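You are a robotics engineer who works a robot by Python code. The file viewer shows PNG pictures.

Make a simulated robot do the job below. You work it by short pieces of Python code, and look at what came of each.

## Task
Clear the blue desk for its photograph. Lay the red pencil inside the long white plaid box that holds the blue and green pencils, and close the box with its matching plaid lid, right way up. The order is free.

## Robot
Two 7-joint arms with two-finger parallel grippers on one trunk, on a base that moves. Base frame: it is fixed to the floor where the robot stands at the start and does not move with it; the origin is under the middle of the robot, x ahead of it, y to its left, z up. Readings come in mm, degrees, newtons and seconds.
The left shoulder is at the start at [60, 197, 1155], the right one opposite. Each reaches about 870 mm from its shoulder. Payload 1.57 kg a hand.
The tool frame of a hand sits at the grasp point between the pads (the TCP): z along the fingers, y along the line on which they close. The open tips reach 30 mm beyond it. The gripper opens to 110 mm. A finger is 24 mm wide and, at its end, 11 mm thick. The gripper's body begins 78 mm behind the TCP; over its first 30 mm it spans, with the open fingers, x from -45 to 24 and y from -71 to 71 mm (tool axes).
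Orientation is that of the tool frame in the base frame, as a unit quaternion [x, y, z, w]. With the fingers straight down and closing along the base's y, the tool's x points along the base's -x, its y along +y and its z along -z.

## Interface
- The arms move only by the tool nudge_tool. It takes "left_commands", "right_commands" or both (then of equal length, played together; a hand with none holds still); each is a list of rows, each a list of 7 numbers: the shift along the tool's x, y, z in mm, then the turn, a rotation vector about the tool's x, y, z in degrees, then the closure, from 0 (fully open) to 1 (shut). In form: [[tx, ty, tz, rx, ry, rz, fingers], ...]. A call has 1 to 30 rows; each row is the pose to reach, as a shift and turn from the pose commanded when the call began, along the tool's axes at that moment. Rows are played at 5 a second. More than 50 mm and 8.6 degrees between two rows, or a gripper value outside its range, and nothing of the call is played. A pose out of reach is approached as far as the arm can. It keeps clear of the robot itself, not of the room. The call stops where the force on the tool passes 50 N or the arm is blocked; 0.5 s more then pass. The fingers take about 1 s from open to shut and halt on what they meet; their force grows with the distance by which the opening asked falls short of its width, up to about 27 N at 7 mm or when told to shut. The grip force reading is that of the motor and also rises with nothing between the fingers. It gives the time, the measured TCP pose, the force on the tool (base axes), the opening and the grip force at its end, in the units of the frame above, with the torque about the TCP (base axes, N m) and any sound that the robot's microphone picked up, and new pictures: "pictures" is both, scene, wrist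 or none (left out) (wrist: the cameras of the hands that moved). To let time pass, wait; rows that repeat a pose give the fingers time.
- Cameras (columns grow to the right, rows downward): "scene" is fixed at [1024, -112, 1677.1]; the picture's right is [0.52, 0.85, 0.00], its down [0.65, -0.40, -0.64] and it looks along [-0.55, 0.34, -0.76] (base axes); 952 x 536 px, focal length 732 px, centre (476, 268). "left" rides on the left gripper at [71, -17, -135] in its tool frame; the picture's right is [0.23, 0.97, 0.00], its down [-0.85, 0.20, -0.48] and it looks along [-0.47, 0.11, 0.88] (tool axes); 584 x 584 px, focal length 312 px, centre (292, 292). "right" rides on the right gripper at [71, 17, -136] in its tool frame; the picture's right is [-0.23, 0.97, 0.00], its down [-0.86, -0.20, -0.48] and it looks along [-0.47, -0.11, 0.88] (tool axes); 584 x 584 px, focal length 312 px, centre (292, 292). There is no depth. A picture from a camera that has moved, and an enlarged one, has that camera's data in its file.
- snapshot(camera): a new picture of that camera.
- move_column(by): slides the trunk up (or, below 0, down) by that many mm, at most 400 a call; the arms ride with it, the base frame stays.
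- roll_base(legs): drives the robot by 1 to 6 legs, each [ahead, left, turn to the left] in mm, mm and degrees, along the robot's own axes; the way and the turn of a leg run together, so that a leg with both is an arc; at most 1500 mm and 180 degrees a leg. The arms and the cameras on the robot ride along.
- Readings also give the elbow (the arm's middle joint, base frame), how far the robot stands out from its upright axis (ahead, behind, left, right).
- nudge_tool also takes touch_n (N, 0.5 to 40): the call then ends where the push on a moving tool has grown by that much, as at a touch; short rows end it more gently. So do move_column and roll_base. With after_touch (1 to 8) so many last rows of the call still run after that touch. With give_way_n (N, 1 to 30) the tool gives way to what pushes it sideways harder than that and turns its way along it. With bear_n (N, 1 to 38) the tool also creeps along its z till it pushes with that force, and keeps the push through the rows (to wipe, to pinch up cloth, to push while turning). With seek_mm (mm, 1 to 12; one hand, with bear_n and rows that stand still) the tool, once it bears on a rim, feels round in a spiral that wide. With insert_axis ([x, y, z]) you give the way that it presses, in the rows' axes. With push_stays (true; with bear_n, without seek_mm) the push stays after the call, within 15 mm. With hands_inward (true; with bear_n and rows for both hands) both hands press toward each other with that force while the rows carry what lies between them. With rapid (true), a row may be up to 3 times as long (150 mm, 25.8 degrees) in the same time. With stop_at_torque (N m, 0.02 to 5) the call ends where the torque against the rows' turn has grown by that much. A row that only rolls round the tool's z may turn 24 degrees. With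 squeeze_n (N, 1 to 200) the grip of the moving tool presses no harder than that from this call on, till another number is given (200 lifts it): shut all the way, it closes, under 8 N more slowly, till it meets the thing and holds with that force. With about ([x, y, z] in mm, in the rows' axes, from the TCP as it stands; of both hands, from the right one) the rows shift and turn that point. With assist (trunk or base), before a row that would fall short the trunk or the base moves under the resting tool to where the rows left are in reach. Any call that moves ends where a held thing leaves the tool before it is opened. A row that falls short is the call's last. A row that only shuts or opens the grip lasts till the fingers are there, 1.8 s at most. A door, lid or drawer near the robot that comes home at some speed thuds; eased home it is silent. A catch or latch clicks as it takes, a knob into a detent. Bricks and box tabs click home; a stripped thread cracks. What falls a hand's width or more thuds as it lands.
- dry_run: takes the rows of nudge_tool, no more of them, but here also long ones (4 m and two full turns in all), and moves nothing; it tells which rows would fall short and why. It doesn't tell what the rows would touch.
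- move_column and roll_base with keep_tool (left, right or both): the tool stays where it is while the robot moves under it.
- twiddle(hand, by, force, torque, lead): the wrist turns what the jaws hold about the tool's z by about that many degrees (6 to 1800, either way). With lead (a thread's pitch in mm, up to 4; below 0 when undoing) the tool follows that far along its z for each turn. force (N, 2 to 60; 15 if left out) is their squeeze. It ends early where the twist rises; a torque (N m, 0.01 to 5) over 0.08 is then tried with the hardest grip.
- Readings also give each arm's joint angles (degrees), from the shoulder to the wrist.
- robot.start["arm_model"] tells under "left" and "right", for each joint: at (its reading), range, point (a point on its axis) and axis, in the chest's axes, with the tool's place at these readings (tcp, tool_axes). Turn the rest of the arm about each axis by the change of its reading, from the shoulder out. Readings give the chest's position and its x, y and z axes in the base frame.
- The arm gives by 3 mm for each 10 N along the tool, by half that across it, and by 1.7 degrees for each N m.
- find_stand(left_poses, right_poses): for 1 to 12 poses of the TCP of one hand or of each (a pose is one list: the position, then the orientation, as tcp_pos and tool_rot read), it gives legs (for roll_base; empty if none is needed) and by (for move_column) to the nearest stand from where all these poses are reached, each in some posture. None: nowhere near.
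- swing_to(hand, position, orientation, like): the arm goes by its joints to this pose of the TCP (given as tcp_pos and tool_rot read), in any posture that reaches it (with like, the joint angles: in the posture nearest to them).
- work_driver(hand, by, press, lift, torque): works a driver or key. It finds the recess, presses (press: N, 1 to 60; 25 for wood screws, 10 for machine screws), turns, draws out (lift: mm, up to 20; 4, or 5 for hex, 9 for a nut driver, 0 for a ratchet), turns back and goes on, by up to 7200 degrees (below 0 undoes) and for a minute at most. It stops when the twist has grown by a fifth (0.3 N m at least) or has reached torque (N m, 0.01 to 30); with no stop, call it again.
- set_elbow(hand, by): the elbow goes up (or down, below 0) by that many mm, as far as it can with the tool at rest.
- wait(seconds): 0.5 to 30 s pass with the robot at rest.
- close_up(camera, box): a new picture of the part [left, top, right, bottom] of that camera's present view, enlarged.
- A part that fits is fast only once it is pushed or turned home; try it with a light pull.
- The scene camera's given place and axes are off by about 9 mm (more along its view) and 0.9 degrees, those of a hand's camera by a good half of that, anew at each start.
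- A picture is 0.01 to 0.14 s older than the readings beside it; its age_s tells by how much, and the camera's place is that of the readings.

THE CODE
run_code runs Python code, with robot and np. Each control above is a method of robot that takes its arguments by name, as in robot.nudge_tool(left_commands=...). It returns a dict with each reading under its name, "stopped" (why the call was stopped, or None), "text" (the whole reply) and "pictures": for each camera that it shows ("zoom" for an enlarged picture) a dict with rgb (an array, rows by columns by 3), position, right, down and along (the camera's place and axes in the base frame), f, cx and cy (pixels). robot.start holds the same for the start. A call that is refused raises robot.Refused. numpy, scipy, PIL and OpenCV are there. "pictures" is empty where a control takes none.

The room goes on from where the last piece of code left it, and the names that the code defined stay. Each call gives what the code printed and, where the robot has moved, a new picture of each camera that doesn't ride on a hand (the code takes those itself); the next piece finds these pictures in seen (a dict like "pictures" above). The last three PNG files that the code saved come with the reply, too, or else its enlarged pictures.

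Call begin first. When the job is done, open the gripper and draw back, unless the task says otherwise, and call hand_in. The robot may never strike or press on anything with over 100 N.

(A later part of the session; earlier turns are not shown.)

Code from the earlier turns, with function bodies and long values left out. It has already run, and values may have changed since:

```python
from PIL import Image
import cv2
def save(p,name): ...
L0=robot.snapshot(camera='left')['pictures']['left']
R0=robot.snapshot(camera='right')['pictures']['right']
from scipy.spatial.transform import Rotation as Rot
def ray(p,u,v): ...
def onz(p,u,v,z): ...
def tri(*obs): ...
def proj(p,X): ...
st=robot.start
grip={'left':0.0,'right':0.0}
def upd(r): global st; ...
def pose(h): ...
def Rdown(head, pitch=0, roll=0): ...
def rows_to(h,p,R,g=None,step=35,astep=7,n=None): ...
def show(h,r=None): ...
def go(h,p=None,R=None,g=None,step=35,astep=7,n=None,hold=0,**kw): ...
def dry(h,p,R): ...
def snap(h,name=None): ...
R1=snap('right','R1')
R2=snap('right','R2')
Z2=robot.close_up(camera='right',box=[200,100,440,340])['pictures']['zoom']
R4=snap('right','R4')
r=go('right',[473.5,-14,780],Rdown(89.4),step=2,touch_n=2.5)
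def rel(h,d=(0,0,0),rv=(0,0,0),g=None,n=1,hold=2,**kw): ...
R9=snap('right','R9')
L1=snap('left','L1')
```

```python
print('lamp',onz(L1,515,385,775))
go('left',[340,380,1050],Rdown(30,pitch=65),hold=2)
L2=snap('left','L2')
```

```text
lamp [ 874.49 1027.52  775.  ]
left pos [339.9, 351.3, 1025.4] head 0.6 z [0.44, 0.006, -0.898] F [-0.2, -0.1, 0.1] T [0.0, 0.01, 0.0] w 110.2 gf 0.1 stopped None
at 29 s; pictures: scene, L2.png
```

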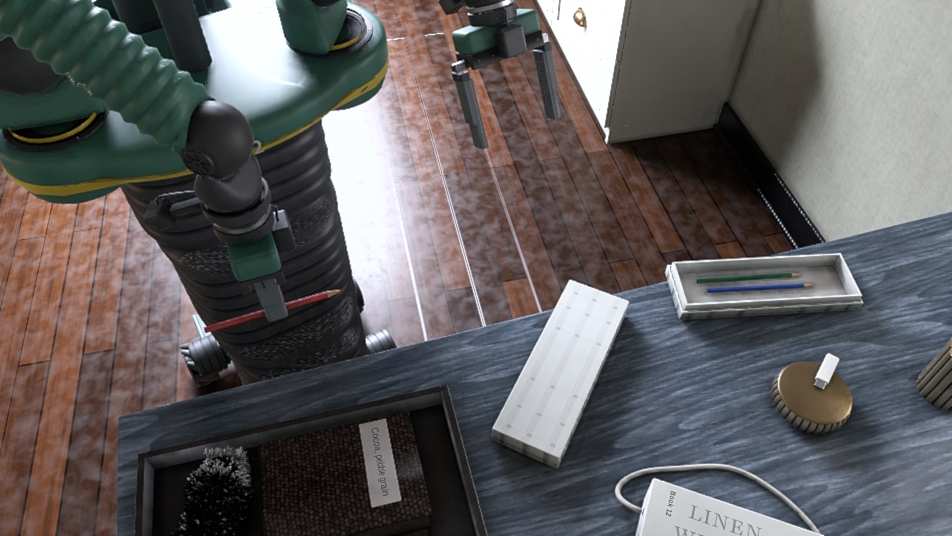

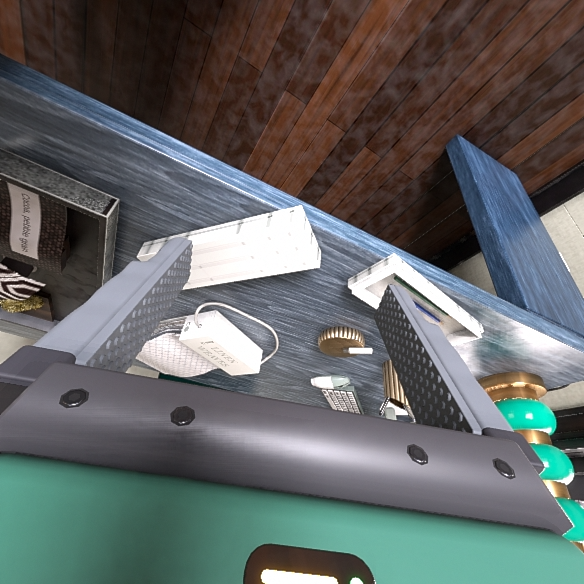

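```python
print(st['text'])
```

```text
clock: 29.1
left_tcp_pos: [339.9, 351.3, 1025.4]
left_tool_rot: [-0.005, 0.974, 0.002, 0.226]
left_wrist_force: [-0.2, -0.1, 0.1]
left_ft_torque: [0.0, 0.01, 0.0]
left_width: 110.2
left_finger_force: 0.1
left_joint angles: [52.3, -4.4, 10.5, 146.6, 46.8, 24.5, -82.0]
left_elbow: [73.7, 201.5, 1467.7]
left hand out of reach, approached as far as the arm can: row 1 (row 1: joint 4 at its end (1 is at the shoulder); short by 2.0 mm and 5.0 degrees)
right_tcp_pos: [426.1, -51.2, 969.4]
right_tool_rot: [-0.643, 0.766, -0.001, 0.002]
right_wrist_force: [-0.2, -0.1, -0.5]
right_ft_torque: [-0.02, 0.0, 0.01]
right_width: 7.0
right_finger_force: 15.3
right_joint angles: [14.3, 31.3, 43.9, 114.2, -30.3, 45.8, -32.9]
right_elbow: [241.9, -217.9, 1402.2]
left joints allow a turn about the tool's z of: [90.0, -260.0]
trunk travel left (down, up): [-649.0, 341.0]
robot x, y, heading: [-0.2, 0.4, 0.2]
stands out: [486.0, 329.0, 422.0, 296.0]
chest position: [2.2, -0.1, 1152.6]
chest axes: [[1.0, 0.0, -0.0014], [0.0, 1.0, -0.0006], [0.0014, 0.0006, 1.0]]
at 29 s; pictures: none, as the robot has not moved
```

```python
r=go('left',[480,480,1080],Rdown(35,pitch=65),hold=2)
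print([l for l in r['text'].split('\n') if 'reach' in l])
L2=snap('left','L2')
```

```text
left pos [477.7, 481.7, 1081.4] head 35.4 z [0.74, 0.524, -0.421] F [0.3, -0.7, 0.3] T [-0.01, -0.01, -0.01] w 110.2 gf 0.1 stopped None
[]
at 33 s; pictures: scene, L2.png
```

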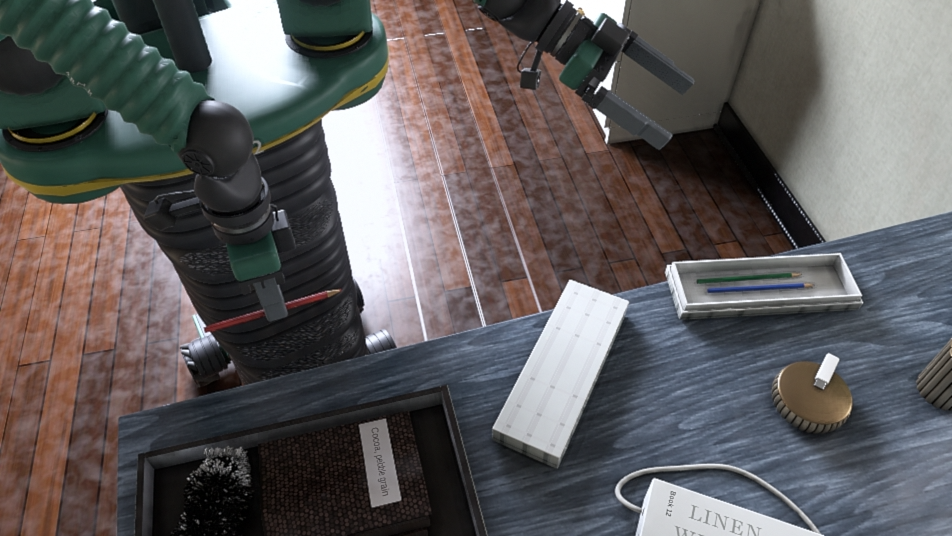

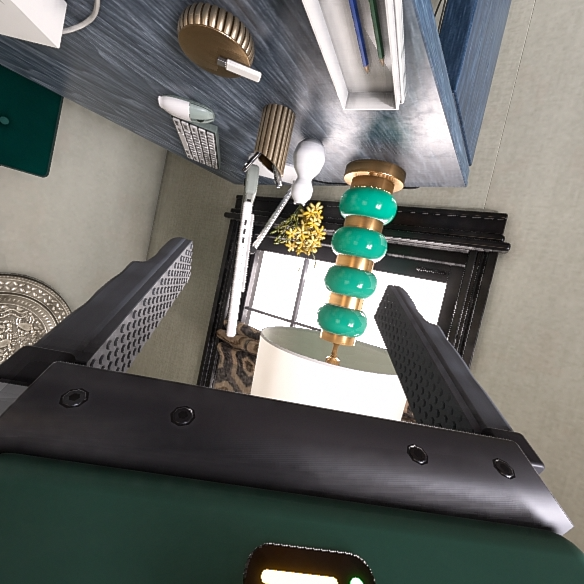

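```python
print('lamp',tri((L1,515,385),(L2,375,172)))
r=go('left',[320,270,1000],Rdown(0),hold=2)
print([l for l in r['text'].split('\n') if 'reach' in l])
r=upd(robot.roll_base(legs=[[60,300,0],[0,0,-14.3]]))
print(r['text'])
```

```text
lamp (array([ 871.8 , 1024.43,  775.1 ]), [1.3, 1.3])
left pos [320.4, 269.6, 996.6] head -0.0 z [-0.002, 0.0, -1.0] F [0.1, 0.3, -0.4] T [0.01, 0.01, -0.01] w 110.2 gf 0.1 stopped None
[]
clock: 39.4
left_tcp_pos: [436.8, 481.2, 994.9]
left_tool_rot: [0.126, 0.992, 0.0, 0.0]
left_wrist_force: [-0.7, 0.3, 0.3]
left_ft_torque: [0.01, -0.02, 0.0]
left_width: 110.2
left_finger_force: 0.0
left_joint angles: [-87.0, -17.5, -96.4, 139.4, 153.2, -41.8, -169.0]
left_elbow: [222.6, 563.2, 1449.9]
right_tcp_pos: [459.0, 143.9, 970.1]
right_tool_rot: [-0.541, 0.841, -0.003, 0.002]
right_wrist_force: [0.1, -0.2, 0.5]
right_ft_torque: [0.02, 0.02, 0.01]
right_width: 7.0
right_finger_force: 15.1
right_joint angles: [14.5, 31.3, 43.9, 114.4, -30.3, 45.7, -33.1]
right_elbow: [239.6, 22.8, 1406.6]
trunk travel left (down, up): [-650.0, 340.0]
robot x, y, heading: [58.1, 298.4, -14.7]
stands out: [486.0, 329.0, 361.0, 308.0]
chest position: [62.1, 301.5, 1154.0]
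chest axes: [[0.9679, -0.2512, -0.0017], [0.2512, 0.9679, -0.0015], [0.002, 0.001, 1.0]]
at 39 s; pictures: scene
```

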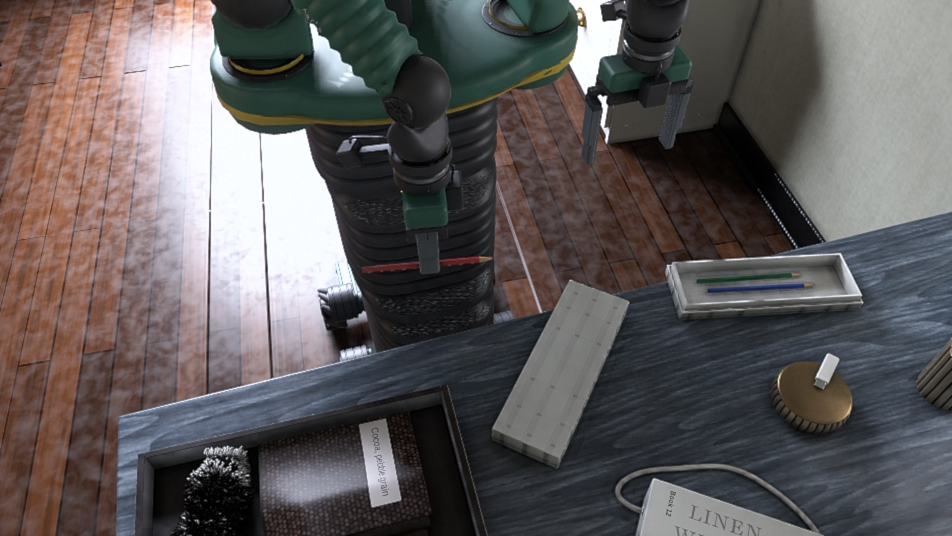

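```python
r=upd(robot.roll_base(legs=[[50,300,0]]))
print(r['text'])
L3=snap('left','L3');R10=snap('right','R10')
```

```text
clock: 42.1
left_tcp_pos: [558.5, 757.9, 994.3]
left_tool_rot: [0.124, 0.992, -0.003, 0.0]
left_wrist_force: [0.5, 0.7, -0.1]
left_ft_torque: [0.01, 0.0, 0.01]
left_width: 110.2
left_finger_force: 0.1
left_joint angles: [-87.0, -17.5, -96.3, 139.4, 153.2, -41.8, -169.0]
left_elbow: [339.3, 834.3, 1451.9]
right_tcp_pos: [582.8, 421.1, 970.5]
right_tool_rot: [-0.543, 0.839, -0.004, 0.0]
right_wrist_force: [-0.4, 0.8, -0.8]
right_ft_torque: [-0.03, -0.02, 0.0]
right_width: 7.0
right_finger_force: 15.3
right_joint angles: [14.5, 31.3, 43.9, 114.4, -30.3, 45.6, -33.1]
right_elbow: [359.8, 298.2, 1405.3]
trunk travel left (down, up): [-650.0, 340.0]
robot x, y, heading: [178.3, 570.7, -14.4]
stands out: [486.0, 327.0, 370.0, 303.0]
chest position: [183.6, 578.0, 1153.0]
chest axes: [[0.969, -0.247, -0.0014], [0.247, 0.969, -0.0077], [0.0033, 0.0071, 1.0]]
at 42 s; pictures: scene, L3.png, R10.png
```

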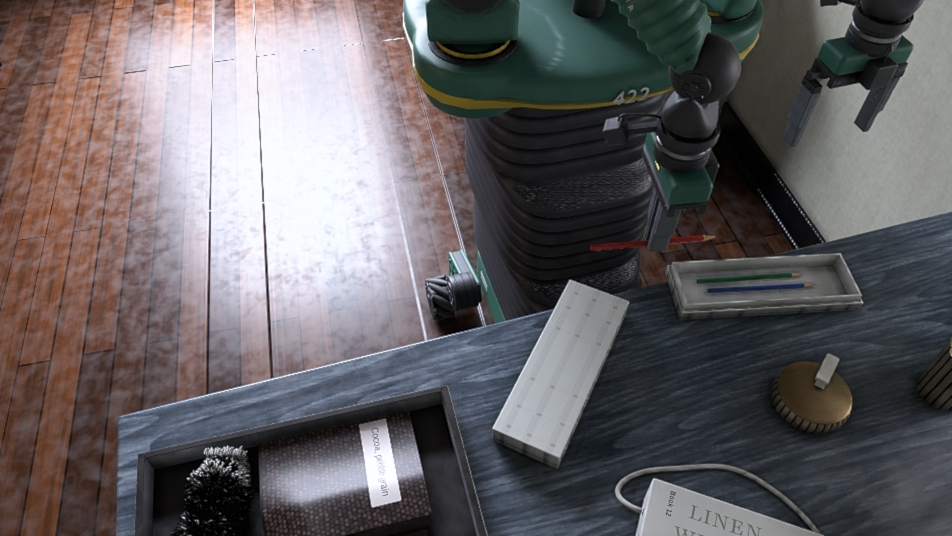

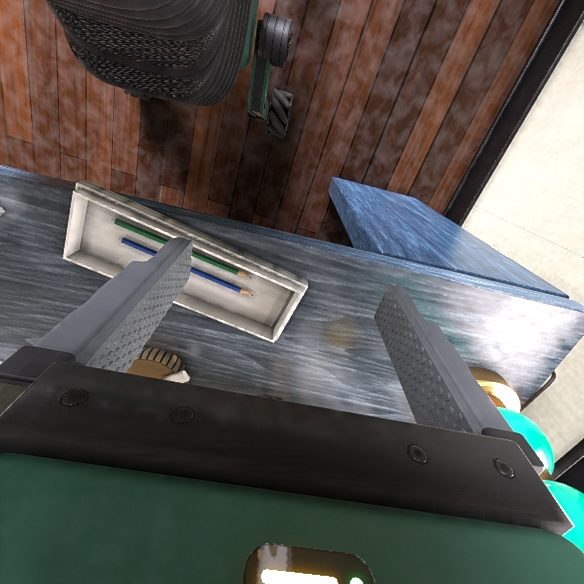

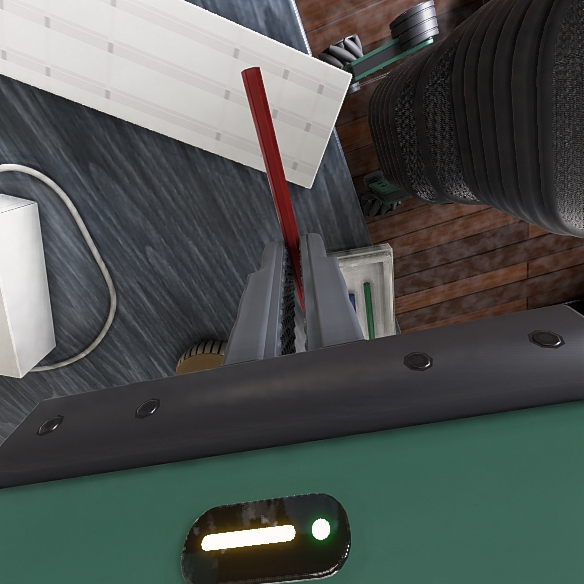

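```python
dry('left',[430,980,1010],Rdown(-14))
dry('left',[430,980,1010],Rdown(30))
dry('right',[645,650,800],Rdown(62.5))
```

```text
left hand would fall short: row 2, 3, 4, 5, 6, 7, 8 (row 2: joint 2, 7 at its end (1 is at the shoulder); short by 34.0 mm and 1.0 degrees; another posture of the arm reaches the last pose; with assist the robot looks for a place from which the rows are in reach)
left hand would fall short: row 4, 5, 6, 7, 8 (row 4: joint 2, 4, 7 at its end (1 is at the shoulder); short by 13.0 mm and 2.0 degrees; another posture of the arm reaches the last pose; with assist the robot looks for a place from which the rows are in reach)
every row is in reach
at 42 s; pictures: scene
```

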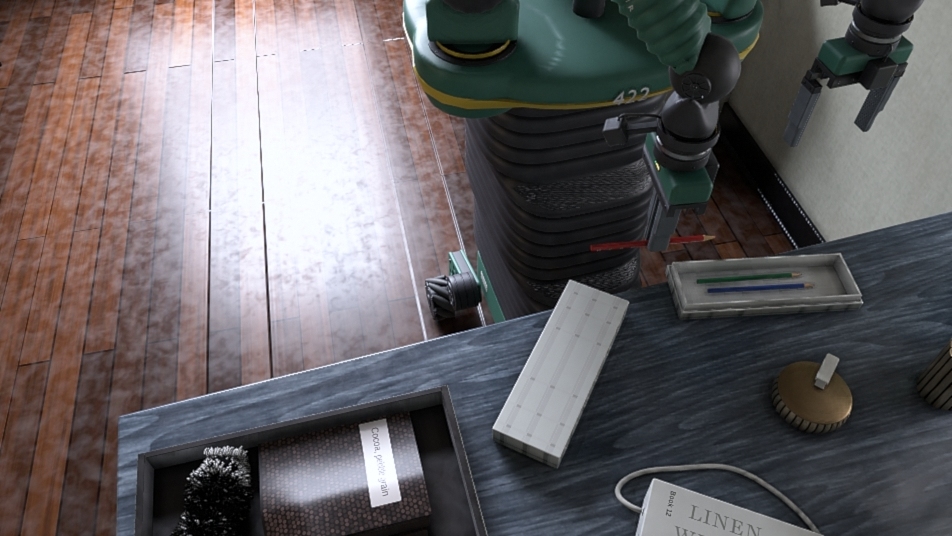

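```python
r=upd(robot.roll_base(legs=[[-250,0,0]]))
bx,by,bh=r['robot x, y, heading'];print(bx,by,bh)
Rb=Rot.from_euler('z',bh,degrees=True)
p=Rb.apply([200,520,1000])+[bx,by,0]
print(p)
try:
    r=upd(robot.swing_to(hand='left',position=p.tolist(),orientation=Rdown(bh).as_quat().tolist(),like=[65,20,0,115,0,45,-65]))
    print(r['text'])
except robot.Refused as e: print('refused',e)
```

```text
-57.6 632.5 -14.7
[ 267.81 1084.73 1000.  ]
clock: 49.1
left_tcp_pos: [267.6, 1084.8, 1001.1]
left_tool_rot: [0.128, 0.992, 0.001, 0.0]
left_wrist_force: [-0.5, -0.4, 0.1]
left_ft_torque: [0.03, 0.02, 0.02]
left_width: 110.2
left_finger_force: 0.0
left_joint angles: [67.5, 14.8, 1.4, 122.1, -0.4, 42.9, -65.7]
left_elbow: [113.3, 896.8, 1446.0]
right_tcp_pos: [337.6, 476.5, 970.1]
right_tool_rot: [-0.539, 0.842, -0.002, 0.002]
right_wrist_force: [0.8, 0.2, 0.1]
right_ft_torque: [-0.04, -0.01, 0.0]
right_width: 7.0
right_finger_force: 15.3
right_joint angles: [14.2, 31.4, 43.8, 114.3, -30.4, 45.6, -32.8]
right_elbow: [117.3, 355.8, 1408.1]
trunk travel left (down, up): [-650.0, 340.0]
robot x, y, heading: [-57.5, 632.3, -14.7]
stands out: [485.0, 323.0, 592.0, 302.0]
chest position: [-60.2, 634.3, 1154.1]
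chest axes: [[0.9668, -0.2557, -0.0013], [0.2557, 0.9668, -0.0015], [0.0017, 0.0011, 1.0]]
at 49 s; pictures: scene
```

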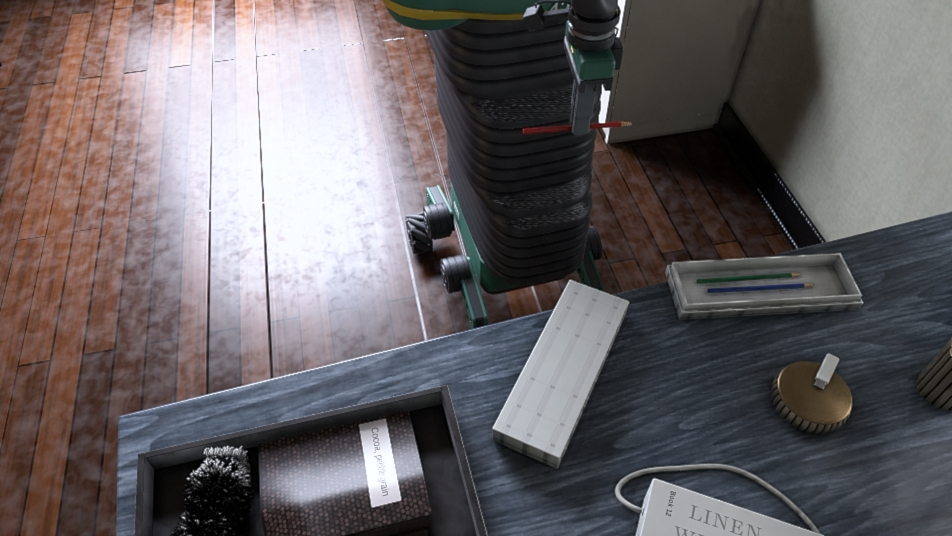

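```python
r=upd(robot.roll_base(legs=[[245,0,0]]))
print(r['robot x, y, heading'])
upd(robot.wait(seconds=1.5))
go('right',[655,690,930],Rdown(62.5),hold=3,step=25)
R11=snap('right','R11')
```

```text
[177.9, 571.5, -15.0]
right pos [653.3, 687.8, 930.2] head 62.7 z [-0.001, 0.006, -1.0] F [0.4, -0.3, 0.6] T [-0.01, 0.0, 0.03] w 7.0 gf 14.9 stopped None
at 57 s; pictures: scene, R11.png
```

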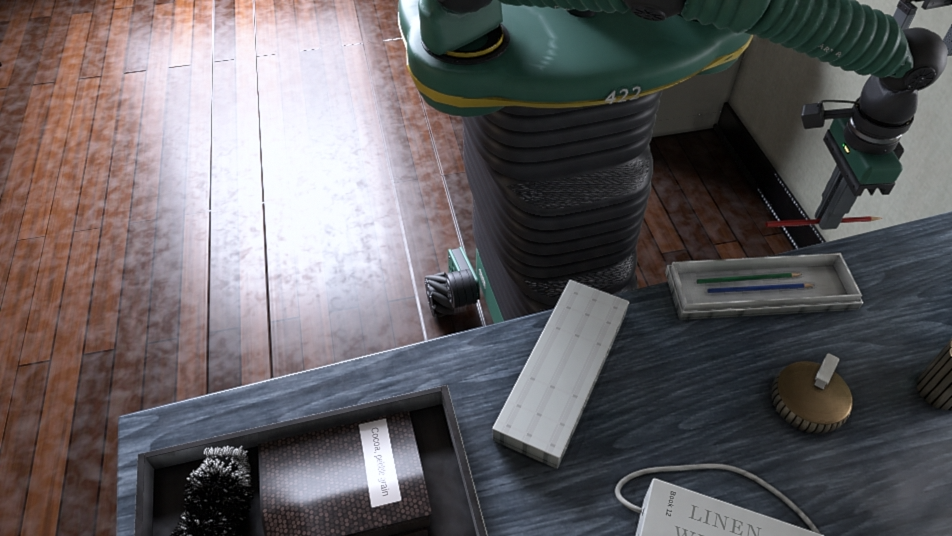

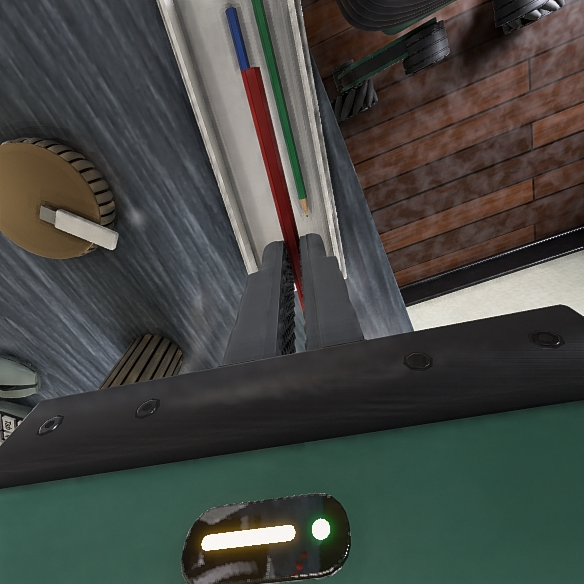

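```python
go('right',[650,600,950],Rdown(62.5),hold=4,step=25)
R12=snap('right','R12')
go('right',[590,640,950],Rdown(62.5),hold=4,step=25)
R13=snap('right','R13')
go('right',[670,650,950],Rdown(-14),hold=4,step=25)
R14=snap('right','R14')
```

```text
right pos [651.3, 600.1, 948.6] head 62.2 z [0.006, -0.006, -1.0] F [-0.6, -0.7, -0.3] T [0.01, 0.01, -0.04] w 7.0 gf 15.1 stopped None
right pos [589.8, 643.1, 950.5] head 62.8 z [-0.003, -0.002, -1.0] F [-0.4, 0.0, -0.2] T [0.01, -0.01, -0.04] w 7.0 gf 15.6 stopped None
right pos [670.2, 650.7, 950.6] head -14.0 z [0.004, 0.001, -1.0] F [-1.1, 0.6, -1.1] T [0.01, 0.01, -0.04] w 7.0 gf 15.1 stopped None
at 63 s; pictures: scene, R12.png, R13.png, R14.png
```

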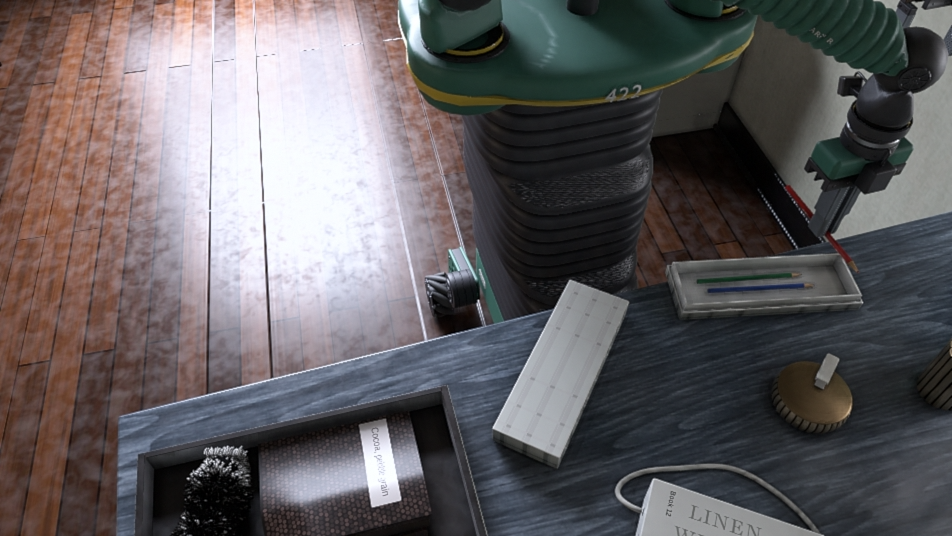

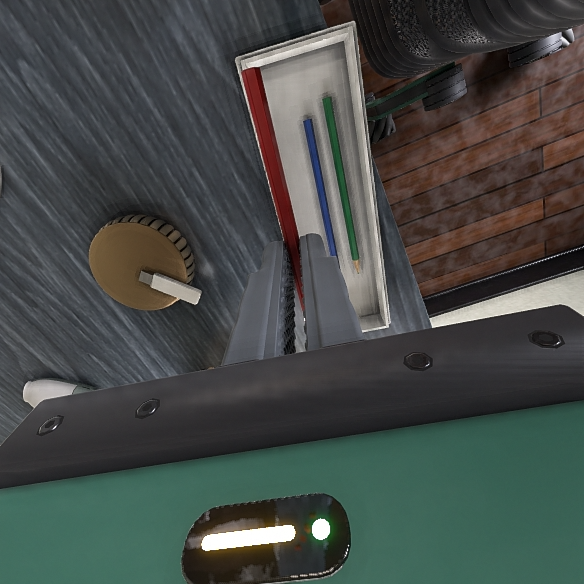

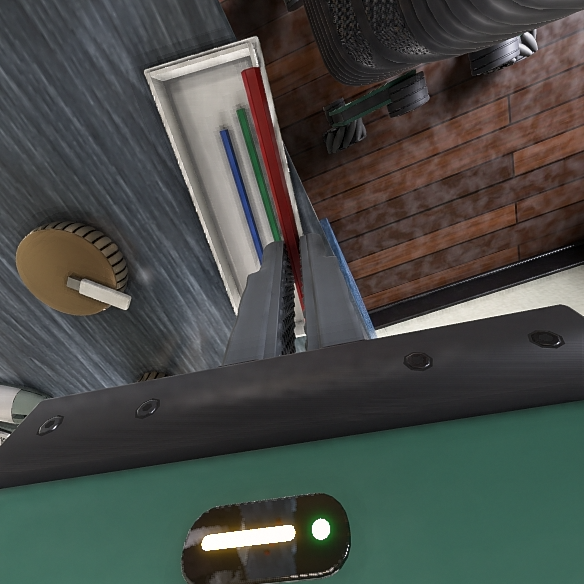

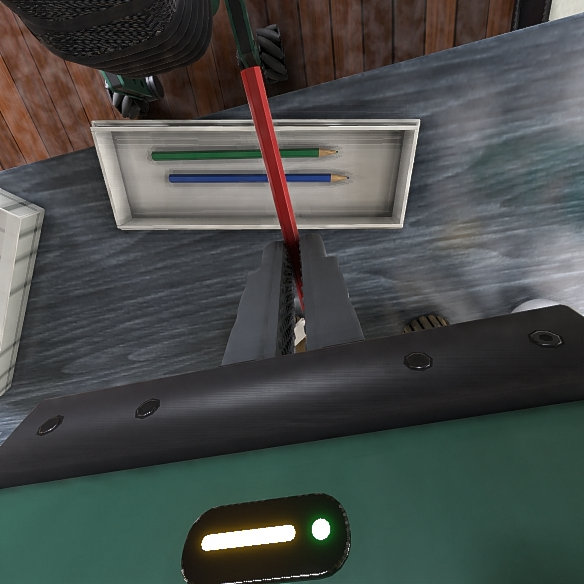

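```python
from scipy.optimize import least_squares
def corr(p,c):
    # apply mount correction c (rotvec deg in camera axes, shift mm in camera axes)
    M=np.array([p['right'],p['down'],p['along']]).T
    M2=M@Rot.from_rotvec(np.radians(c[:3])).as_matrix()
    q=dict(p);q['right'],q['down'],q['along']=M2.T;q['position']=np.array(p['position'])+M@c[3:6]
    return q
def onz_v(p,uv,z):
    uv=np.asarray(uv,float)
    d=np.array(p['along'])[None]+((uv[:,0]-p['cx'])/p['f'])[:,None]*np.array(p['right'])+((uv[:,1]-p['cy'])/p['f'])[:,None]*np.array(p['down'])
    o=np.array(p['position']);return o+d*((z-o[2])/d[:,2])[:,None]
def proj_v(p,X):
    d=np.asarray(X)-np.array(p['position']);z=d@p['along']
    return np.stack([p['cx']+p['f']*(d@p['right'])/z,p['cy']+p['f']*(d@p['down'])/z],-1)
maskR=np.full((584,584),255,np.uint8)
cv2.fillPoly(maskR,[np.array([(0,584),(0,435),(35,392),(210,360),(228,290),(255,230),(275,225),(235,60),(268,58),(305,222),(335,228),(375,330),(565,298),(584,310),(584,584)])],0)
def ortho(p,x0,x1,y0,y1,z,s=1.0,mask=None):
    xs=np.arange(x0,x1,s);ys=np.arange(y0,y1,s)
    X,Y=np.meshgrid(xs,ys,indexing='ij')
    P=np.stack([X,Y,np.full_like(X,z,dtype=float)],-1)
    uv=proj_v(p,P.reshape(-1,3)).reshape(*X.shape,2).astype(np.float32)-0.5
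    im=cv2.remap(np.asarray(p['rgb']).astype(np.uint8),uv[...,0],uv[...,1],cv2.INTER_CUBIC)
    m=np.full(p['rgb'].shape[:2],255,np.uint8) if mask is None else mask
    mm=cv2.remap(m,uv[...,0],uv[...,1],cv2.INTER_NEAREST)
    mm[((P-p['position'])@p['along'])<=0]=0
    return im,mm
views=[R10,R11,R12,R13,R14]
O=[ortho(p,450,950,250,1000,761,1.0,maskR) for p in views]
Image.fromarray(np.vstack([np.hstack([O[1][0],O[2][0]]),np.hstack([O[3][0],O[4][0]])])).save('o.png')
```

```text
at 63 s; pictures: o.png
```

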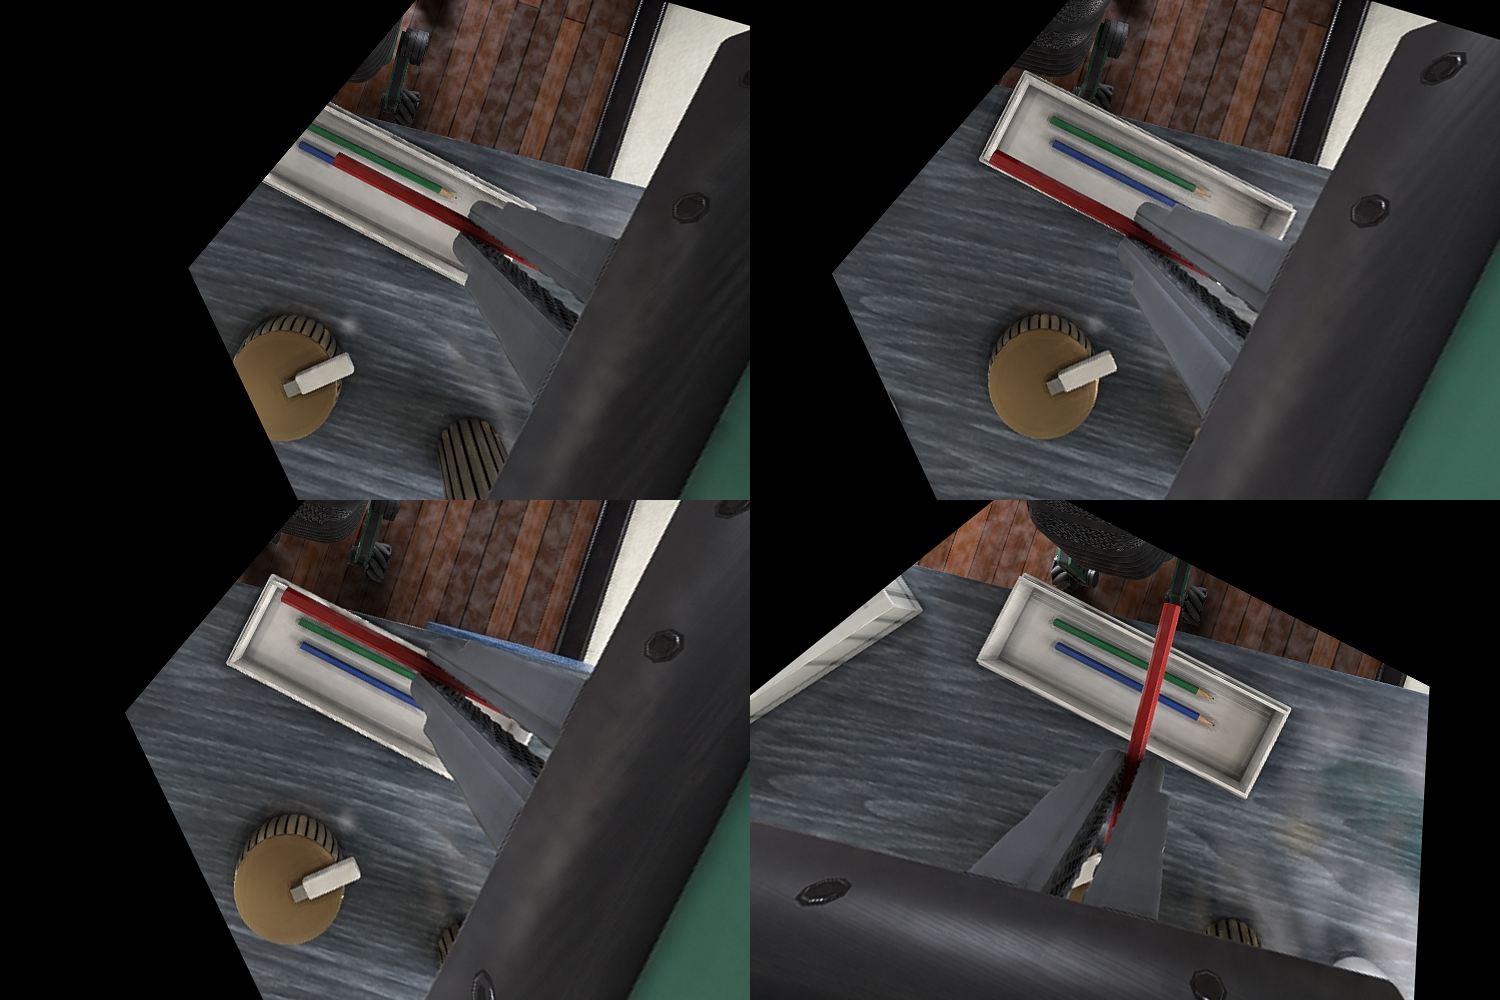

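```python
def zoom(h,box,name=None):
    p=dict(robot.close_up(camera=h,box=[int(b) for b in box])['pictures']['zoom'])
    if name: save(p,name+'.png')
    return p
Za=zoom('right',[70,90,230,250],'Za')
Zb=zoom('right',[290,90,450,250],'Zb')
```

```text
at 63 s; pictures: Za.png, Zb.png
```

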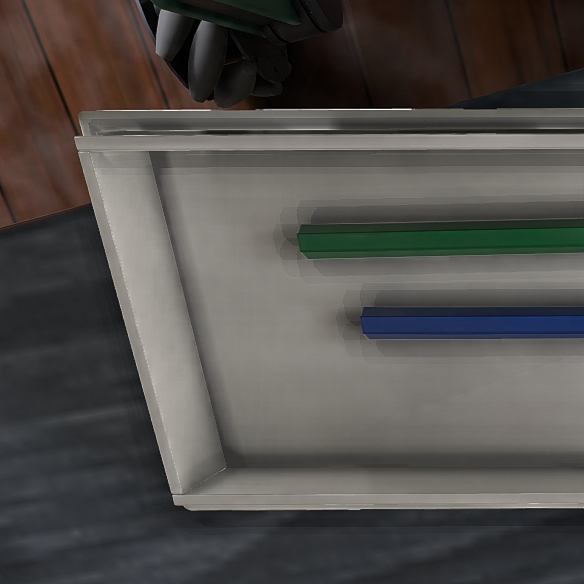

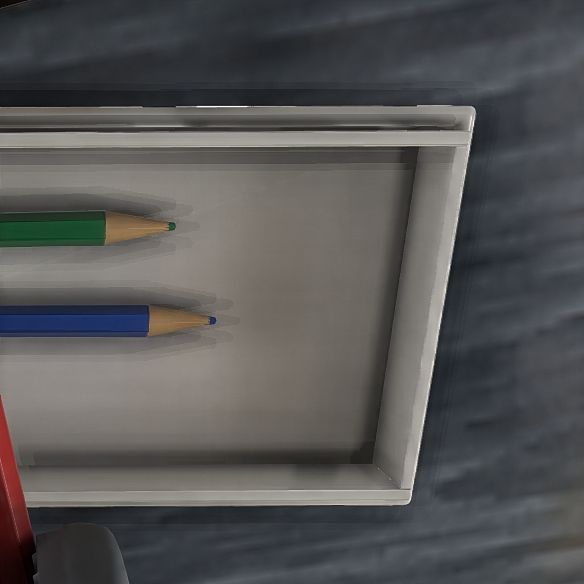

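```python
print('corner A',tri((Za,75.5,137),(R12,353,27),(R13,253,43)))
print('corner D',tri((Za,174,505),(R12,239,59),(R13,147,73)))
print('corner B',tri((Zb,471,131),(R12,388,328)))
for zz in [790,794,798]:
    C=np.array([onz(Za,75.5,137,zz),onz(Zb,471,131,zz),onz(Zb,411,502,zz),onz(Za,174,505,zz)])
    print(zz,C[:,:2].tolist(),[round(np.linalg.norm(C[i]-C[(i+1)%4]),1) for i in range(4)],C.mean(0))
C=np.array([onz(Za,75.5,137,794),onz(Zb,471,131,794),onz(Zb,411,502,794),onz(Za,174,505,794)])
bc=C.mean(0);u=(C[1]-C[0]+C[2]-C[3]);u/=np.linalg.norm(u);v=np.array([u[1],-u[0],0])
print('head',np.degrees(np.arctan2(u[1],u[0])))
def loc(X): return np.array([(X-bc)@u,(X-bc)@v,X[2]])
for n,X in [('floor D',onz(Za,227,468,765)),('floor C',onz(Zb,374,464,765)),('blue butt',onz(Za,362,324,769)),('blue tip',onz(Zb,215,321,769)),('green butt',onz(Za,299,242,769)),('green tip',onz(Zb,175,226,769)),('inner D',onz(Za,183,494,794))]:
    print(n,loc(X))
```

```text
corner A (array([528.96, 527.16, 778.26]), [1.2, 1.7, 1.4])
corner D (array([608.85, 483.67, 774.79]), [1.0, 1.5, 0.9])
corner B (array([658.93, 783.07, 778.25]), [0.4, 0.4])
790 [[532.7951889574206, 534.1282236798423], [657.2220795181089, 779.3301999042999], [735.4492787335907, 740.4483192817311], [609.4760494994591, 494.0668528979353]] [np.float64(275.0), np.float64(87.4), np.float64(276.7), np.float64(86.5)] [633.74 636.99 790.  ]
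794 [[533.7641728904284, 536.1643287652499], [656.5096189840804, 778.052764770458], [733.6796938858395, 739.696314967113], [609.4088055873043, 496.64432785877403]] [np.float64(271.2), np.float64(86.2), np.float64(273.0), np.float64(85.3)] [633.34 637.64 794.  ]
798 [[534.7331568234363, 538.2004338506574], [655.7971584500519, 776.7753296366161], [731.9101090380882, 738.9443106524951], [609.3415616751495, 499.2218028196128]] [np.float64(267.5), np.float64(85.0), np.float64(269.2), np.float64(84.2)] [632.95 638.29 798.  ]
head 63.006862031560516
floor D [-135.03   40.9   765.  ]
floor C [134.76  40.91 765.  ]
blue butt [-87.89   1.59 769.  ]
blue tip [ 85.48   1.47 769.  ]
green butt [-100.15  -18.39  769.  ]
green tip [ 73.32 -21.57 769.  ]
inner D [-133.36   39.74  794.  ]
at 63 s; pictures: none, as the robot has not moved
```

```python
def hp(im):
    g=np.log(cv2.cvtColor(im,cv2.COLOR_RGB2GRAY).astype(np.float32)+10)
    return cv2.GaussianBlur(g,(0,0),1.0)-cv2.GaussianBlur(g,(0,0),5)
e0=np.array([337,-276.]);eu=np.array([0.247,0.969]);ev=np.array([0.969,-0.247])
def deskmask(p,im,mm,x0,y0):
    X,Y=np.meshgrid(np.arange(im.shape[0])+x0,np.arange(im.shape[1])+y0,indexing='ij')
    d=(X-e0[0])*ev[0]+(Y-e0[1])*ev[1]; a=(X-e0[0])*eu[0]+(Y-e0[1])*eu[1]
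    b=cv2.GaussianBlur(im,(0,0),1.5).astype(int)
    m=(mm>0)&(d>5)&(a>8)&(b[...,2]>=b[...,0]+2)&(b[...,2]>=b[...,1]-2)&(b[...,2]<b[...,0]+45)&(b[...,0]<130)
    m&=~((a<440)&(d>85))
    return m
def matches(pa,pb,reg,ma=None,mb=None,h=16,sr=9,z=761,thr=0.75):
    x0,x1,y0,y1=reg
    ia,m1=ortho(pa,*reg,z,1.0,ma);ib,m2=ortho(pb,*reg,z,1.0,mb)
    m=deskmask(pa,ia,m1,x0,y0)&deskmask(pb,ib,m2,x0,y0)
    me=cv2.erode(m.astype(np.uint8),np.ones((2*h+7,2*h+7),np.uint8))
    A,B=hp(ia),hp(ib);out=[]
    for i in range(h+sr,A.shape[0]-h-sr-1,12):
        for j in range(h+sr,A.shape[1]-h-sr-1,12):
            if not me[i,j]: continue
            c=cv2.matchTemplate(B[i-h-sr:i+h+sr+1,j-h-sr:j+h+sr+1],A[i-h:i+h+1,j-h:j+h+1],cv2.TM_CCOEFF_NORMED)
            a,b=np.unravel_index(c.argmax(),c.shape)
            if c[a,b]<thr or a in(0,2*sr) or b in (0,2*sr): continue
            g=np.array([c[a+1,b]-c[a-1,b],c[a,b+1]-c[a,b-1]])/2
            H=np.array([[c[a+1,b]-2*c[a,b]+c[a-1,b],(c[a+1,b+1]-c[a+1,b-1]-c[a-1,b+1]+c[a-1,b-1])/4],[0,c[a,b+1]-2*c[a,b]+c[a,b-1]]]);H[1,0]=H[0,1]
            if np.linalg.det(H)<=1e-6: continue
            s=-np.linalg.solve(H,g)
            if np.abs(s).max()>1.5: continue
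            Pa=np.array([x0+i,y0+j,z]);Pb=np.array([x0+i+a-sr+s[0],y0+j+b-sr+s[1],z])
            out.append([*proj(pa,Pa),*proj(pb,Pb)])
    return np.array(out)
maskRo=maskR.copy()
cv2.fillPoly(maskRo,[np.array([(40,400),(130,295),(185,255),(215,290),(210,360)]),np.array([(395,205),(420,205),(570,300),(440,330),(395,250)]),np.array([(150,380),(225,240),(260,240),(260,380)]),np.array([(330,215),(365,220),(445,330),(330,345)])],0)
import itertools
pairs=[]
for grp,reg,mk in [([R0,R1,R2,R4,R9],(330,700,-280,400),maskRo),([R10,R11,R12,R13,R14],(450,950,250,1000),maskR)]:
    for (ia,a),(ib,b) in itertools.combinations(enumerate(grp),2):
        m=matches(a,b,reg,mk,mk)
        if len(m)>3:
            d=onz_v(a,m[:,:2],761)-onz_v(b,m[:,2:],761)
            print(ia,ib,len(m),np.median(d,0)[:2],d.std(0)[:2]);pairs.append((a,b,m))
def res(c,pairs):
    o=[]
    for a,b,m in pairs:
        d=onz_v(corr(a,c),m[:,:2],761)-onz_v(corr(b,c),m[:,2:],761)
        o.append(d[:,:2].ravel()/np.sqrt(max(1,len(m)/15)))
    o.append(c[:3]/0.5*0.5);o.append(c[3:]/4*0.5)
    return np.concatenate(o)
s=least_squares(res,np.zeros(6),args=(pairs,),loss='soft_l1',f_scale=0.5)
cR=s.x;print(cR,np.sqrt(np.mean(res(np.zeros(6),pairs)**2)),np.sqrt(np.mean(s.fun**2)))
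for a,b,m in pairs:
    d=onz_v(corr(a,cR),m[:,:2],761)-onz_v(corr(b,cR),m[:,2:],761);print(len(m),np.median(d,0)[:2],d.std(0)[:2])
```

```text
0 1 26 [ 2.4  -0.52] [0.05 0.18]
0 2 85 [-0.01  0.98] [0.12 0.33]
0 3 5 [-0.25  0.66] [0.26 0.76]
0 4 114 [-3.82 -4.09] [0.29 0.47]
1 2 52 [ 0.93 -1.22] [0.17 0.42]
1 3 91 [ 0.85 -0.48] [0.1  0.25]
1 4 17 [-2.04 -7.01] [0.23 0.33]
2 3 102 [-0.05  0.68] [0.07 0.28]
2 4 103 [-3.2  -5.56] [0.33 0.45]
3 4 73 [-2.99 -6.27] [0.23 0.4 ]
[ 0.43 -0.22  0.37 -2.51  6.54  5.07] 1.449462980819038 0.2693281446460813
26 [ 0.89 -0.27] [0.06 0.19]
85 [-0.07 -0.3 ] [0.16 0.24]
5 [ 0.54 -0.26] [0.17 0.57]
114 [-0.    0.25] [0.13 0.18]
52 [ 0.51 -0.66] [0.09 0.18]
91 [1.31 0.39] [0.13 0.15]
17 [ 0.61 -0.23] [0.09 0.14]
102 [0.58 0.91] [0.17 0.22]
103 [0.07 0.36] [0.08 0.11]
73 [-0.48 -0.39] [0.08 0.16]
at 63 s; pictures: none, as the robot has not moved
```

```python
K=lambda p: corr(p,cR)
print('corner A',tri((K(Za),75.5,137),(K(R12),353,27),(K(R13),253,43)))
print('corner D',tri((K(Za),174,505),(K(R12),239,59),(K(R13),147,73)))
print('pencil0',tri((K(R0),299,250),(K(R1),371.5,197),(K(Z2),267,461)),tri((K(R1),197,232.5),(K(R2),255,57)))
for zz in [786,790,794]:
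    C=np.array([onz(K(Za),75.5,137,zz),onz(K(Zb),471,131,zz),onz(K(Zb),411,502,zz),onz(K(Za),174,505,zz)])
    print(zz,np.round(C[:,:2],1).tolist(),[round(np.linalg.norm(C[i]-C[(i+1)%4]),1) for i in range(4)],C.mean(0))
zz=790
C=np.array([onz(K(Za),75.5,137,zz),onz(K(Zb),471,131,zz),onz(K(Zb),411,502,zz),onz(K(Za),174,505,zz)])
bc=C.mean(0);u=(C[1]-C[0]+C[2]-C[3]);u/=np.linalg.norm(u);v=np.array([u[1],-u[0],0])
print('head',np.degrees(np.arctan2(u[1],u[0])))
for n,X in [('floor D',onz(K(Za),227,468,765)),('floor C',onz(K(Zb),374,464,765)),('blue butt',onz(K(Za),362,324,769)),('blue tip',onz(K(Zb),215,321,769)),('green butt',onz(K(Za),299,242,769)),('green tip',onz(K(Zb),175,226,769)),('inner D',onz(K(Za),183,494,zz))]:
    print(n,loc(X))
p,R=pose('right')
for P in [(12,3.5,30),(12,-3.5,30),(12,14.5,30),(12,-14.5,30),(94,0,26)]:
    print(P,proj(R14,p+R.apply(P)),proj(K(R14),p+R.apply(P)))
Zf=zoom('right',[230,200,370,340],'Zf')
```

```text
corner A (array([536.28, 531.67, 791.96]), [0.5, 0.3, 0.6])
corner D (array([612.09, 489.52, 787.93]), [0.5, 0.5, 0.8])
pencil0 (array([449.2 ,  32.71, 767.72]), [0.4, 1.4, 1.6]) (array([ 443.05, -137.43,  765.78]), [1.3, 1.3])
786 [[535.1, 528.3], [662.5, 774.8], [740.8, 734.9], [612.2, 487.7]] [np.float64(277.5), np.float64(87.9), np.float64(278.6), np.float64(87.1)] [637.62 631.42 786.  ]
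790 [[536.1, 530.3], [661.8, 773.5], [739.0, 734.1], [612.1, 490.3]] [np.float64(273.7), np.float64(86.7), np.float64(274.9), np.float64(85.9)] [637.26 632.05 790.  ]
794 [[537.1, 532.3], [661.1, 772.2], [737.3, 733.4], [612.1, 492.8]] [np.float64(270.0), np.float64(85.6), np.float64(271.1), np.float64(84.8)] [636.9  632.69 794.  ]
head 62.58631309494747
floor D [-133.8    39.85  765.  ]
floor C [134.34  39.85 765.  ]
blue butt [-87.04   0.85 769.  ]
blue tip [ 85.42   0.73 769.  ]
green butt [-99.3  -19.02 769.  ]
green tip [ 73.36 -22.18 769.  ]
inner D [-134.27   40.02  790.  ]
(12, 3.5, 30) [291.16 246.39] [296.58 235.41]
(12, -3.5, 30) [279.03 249.08] [284.1  238.32]
(12, 14.5, 30) [310.43 242.11] [316.4  230.78]
(12, -14.5, 30) [260.18 253.26] [264.72 242.84]
(94, 0, 26) [239.31  74.16] [243.31  53.85]
at 63 s; pictures: Zf.png
```

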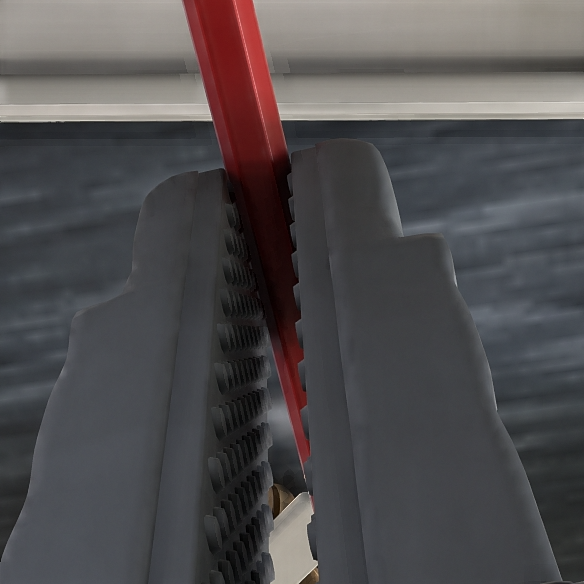

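```python
p,R=pose('right')
def intool(pic,u_,v_,x=12,pose_=None):
    p,R=pose_ or pose('right')
    o,d=ray(pic,u_,v_);o=R.inv().apply(o-p);d=R.inv().apply(d)
    return o+d*(x-o[0])/d[0]
for q in [(292,152),(320,143),(372,143),(390,180),(400,236),(442,236),(455,285),(497,410),(540,540),(225,168),(175,178),(145,200),(130,285),(75,313),(40,430),(10,540)]:
    print(q,intool(K(Zf),*q,12),intool(K(Zf),*q,8))
```

```text
(292, 152) [12.    5.35 26.89] [ 8.    4.75 39.26]
(320, 143) [12.    9.07 27.89] [ 8.    8.75 40.34]
(372, 143) [12.   15.49 23.14] [ 8.   15.67 35.23]
(390, 180) [12.   16.44  8.66] [ 8.   16.69 19.63]
(400, 236) [12.   15.92 -8.35] [ 8.   16.13  1.31]
(442, 236) [ 12.    20.01 -10.77] [ 8.   20.53 -1.29]
(455, 285) [ 12.    19.69 -22.89] [  8.    20.19 -14.34]
(497, 410) [ 12.    19.72 -46.72] [  8.    20.22 -40.  ]
(540, 540) [ 12.    19.7  -64.08] [  8.    20.19 -58.69]
(225, 168) [12.   -3.51 26.73] [ 8.   -4.79 39.09]
(175, 178) [ 12.   -10.22  27.39] [  8.   -12.02  39.8 ]
(145, 200) [ 12.   -13.8   21.47] [  8.   -15.87  33.42]
(130, 285) [ 12.   -13.4   -5.24] [  8.   -15.44   4.67]
(75, 313) [ 12.   -19.06  -9.52] [  8.   -21.53   0.05]
(40, 430) [ 12.   -19.17 -34.04] [  8.   -21.66 -26.34]
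(10, 540) [ 12.   -19.   -51.04] [  8.   -21.47 -44.65]
at 63 s; pictures: none, as the robot has not moved
```

```python
T=bc+21*v
go('right',[T[0],T[1],900],Rdown(62.6),hold=2,step=25)
go('right',[T[0],T[1],832],Rdown(62.6),hold=4,step=15)
print(loc(pose('right')[0]))
R15=snap('right','R15')
Zg=zoom('right',[190,130,400,340],'Zg')
zs=zoom('scene',[650,200,880,335],'zs')
```

```text
right pos [655.0, 621.4, 901.0] head 62.5 z [-0.005, 0.004, -1.0] F [1.0, -0.8, 0.4] T [0.02, -0.01, -0.01] w 7.0 gf 15.2 stopped None
right pos [655.7, 622.1, 832.1] head 62.3 z [0.0, -0.004, -1.0] F [0.5, 0.0, 0.6] T [-0.03, 0.0, 0.0] w 7.0 gf 15.5 stopped None
[ -0.35  20.95 832.1 ]
at 68 s; pictures: scene, R15.png, Zg.png, zs.png
```

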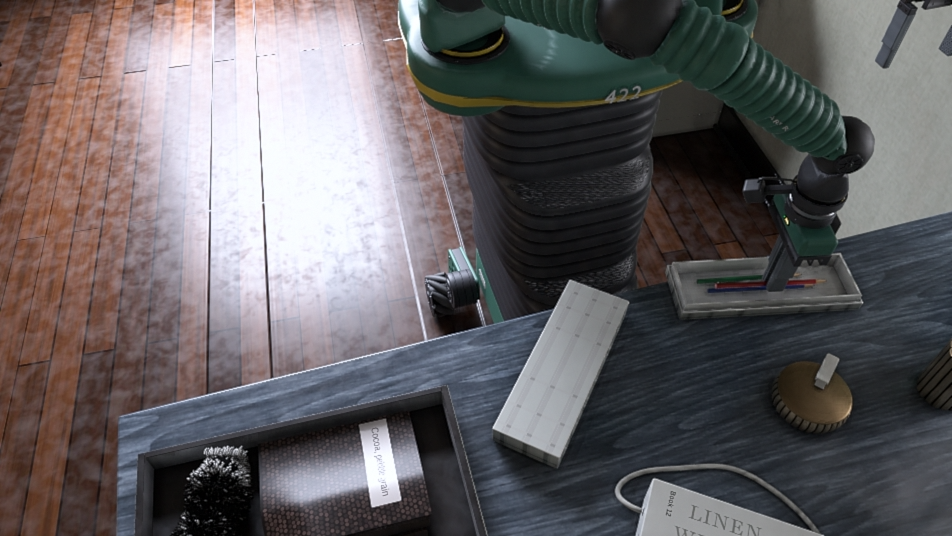

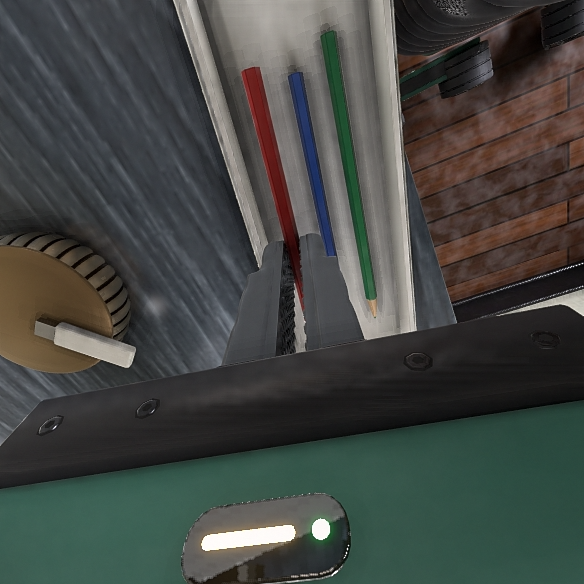

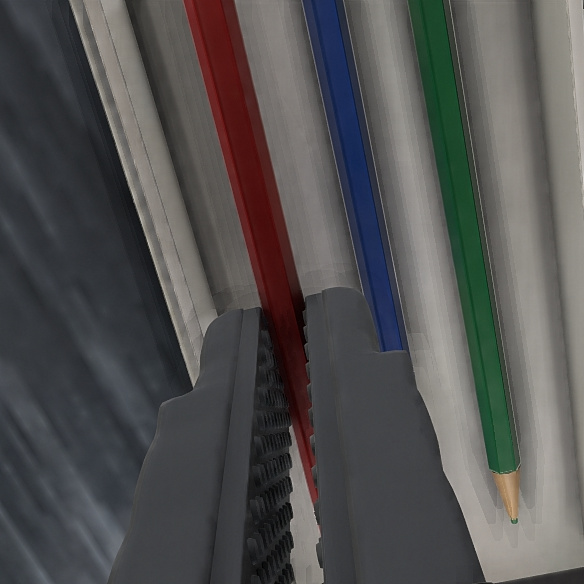

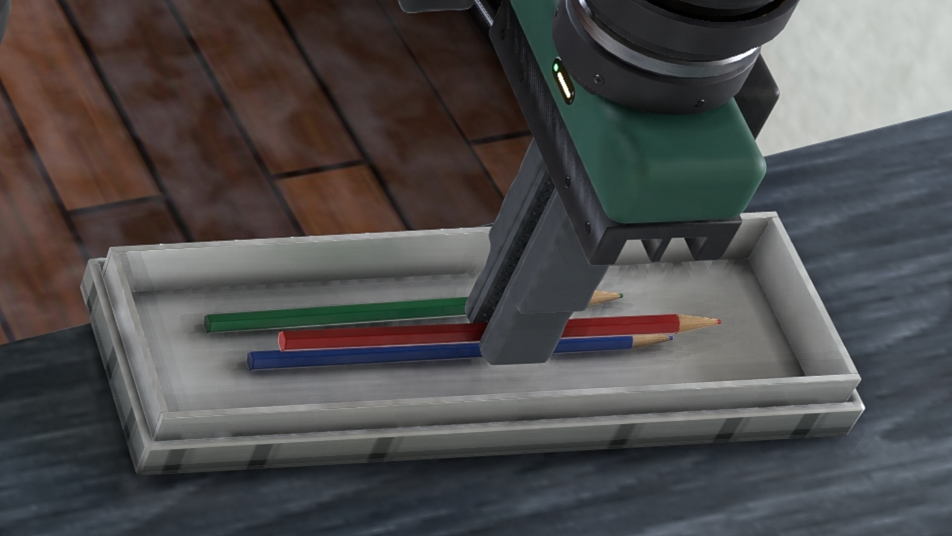

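```python
print('wall inner top',loc(onz(K(Zg),196,290,790)),loc(onz(K(Zg),108,20,790)))
print('blue',loc(onz(K(Zg),378,280,769)),loc(onz(K(Zg),323,20,769)))
r=rel('right',(0,0,-42),n=21,hold=0,touch_n=2.0)
print(loc(pose('right')[0]))
R16=snap('right','R16')
Zg=zoom('right',[190,130,400,340],'Zg')
```

```text
wall inner top [-13.    39.57 790.  ] [-65.06  40.65 790.  ]
blue [  0.67   1.78 769.  ] [-54.98   2.35 769.  ]
right pos [657.2, 623.2, 795.7] head 62.3 z [0.002, -0.003, -1.0] F [-0.1, -0.2, -0.2] T [-0.02, 0.01, 0.01] w 7.0 gf 15.1 stopped stopped in row 20 (right hand): the force on the tool changed by as much as was asked; the commanded pose now lies on the row's line, as far along as the tool got
[  1.32  21.78 795.7 ]
at 72 s; pictures: scene, R16.png, Zg.png
```

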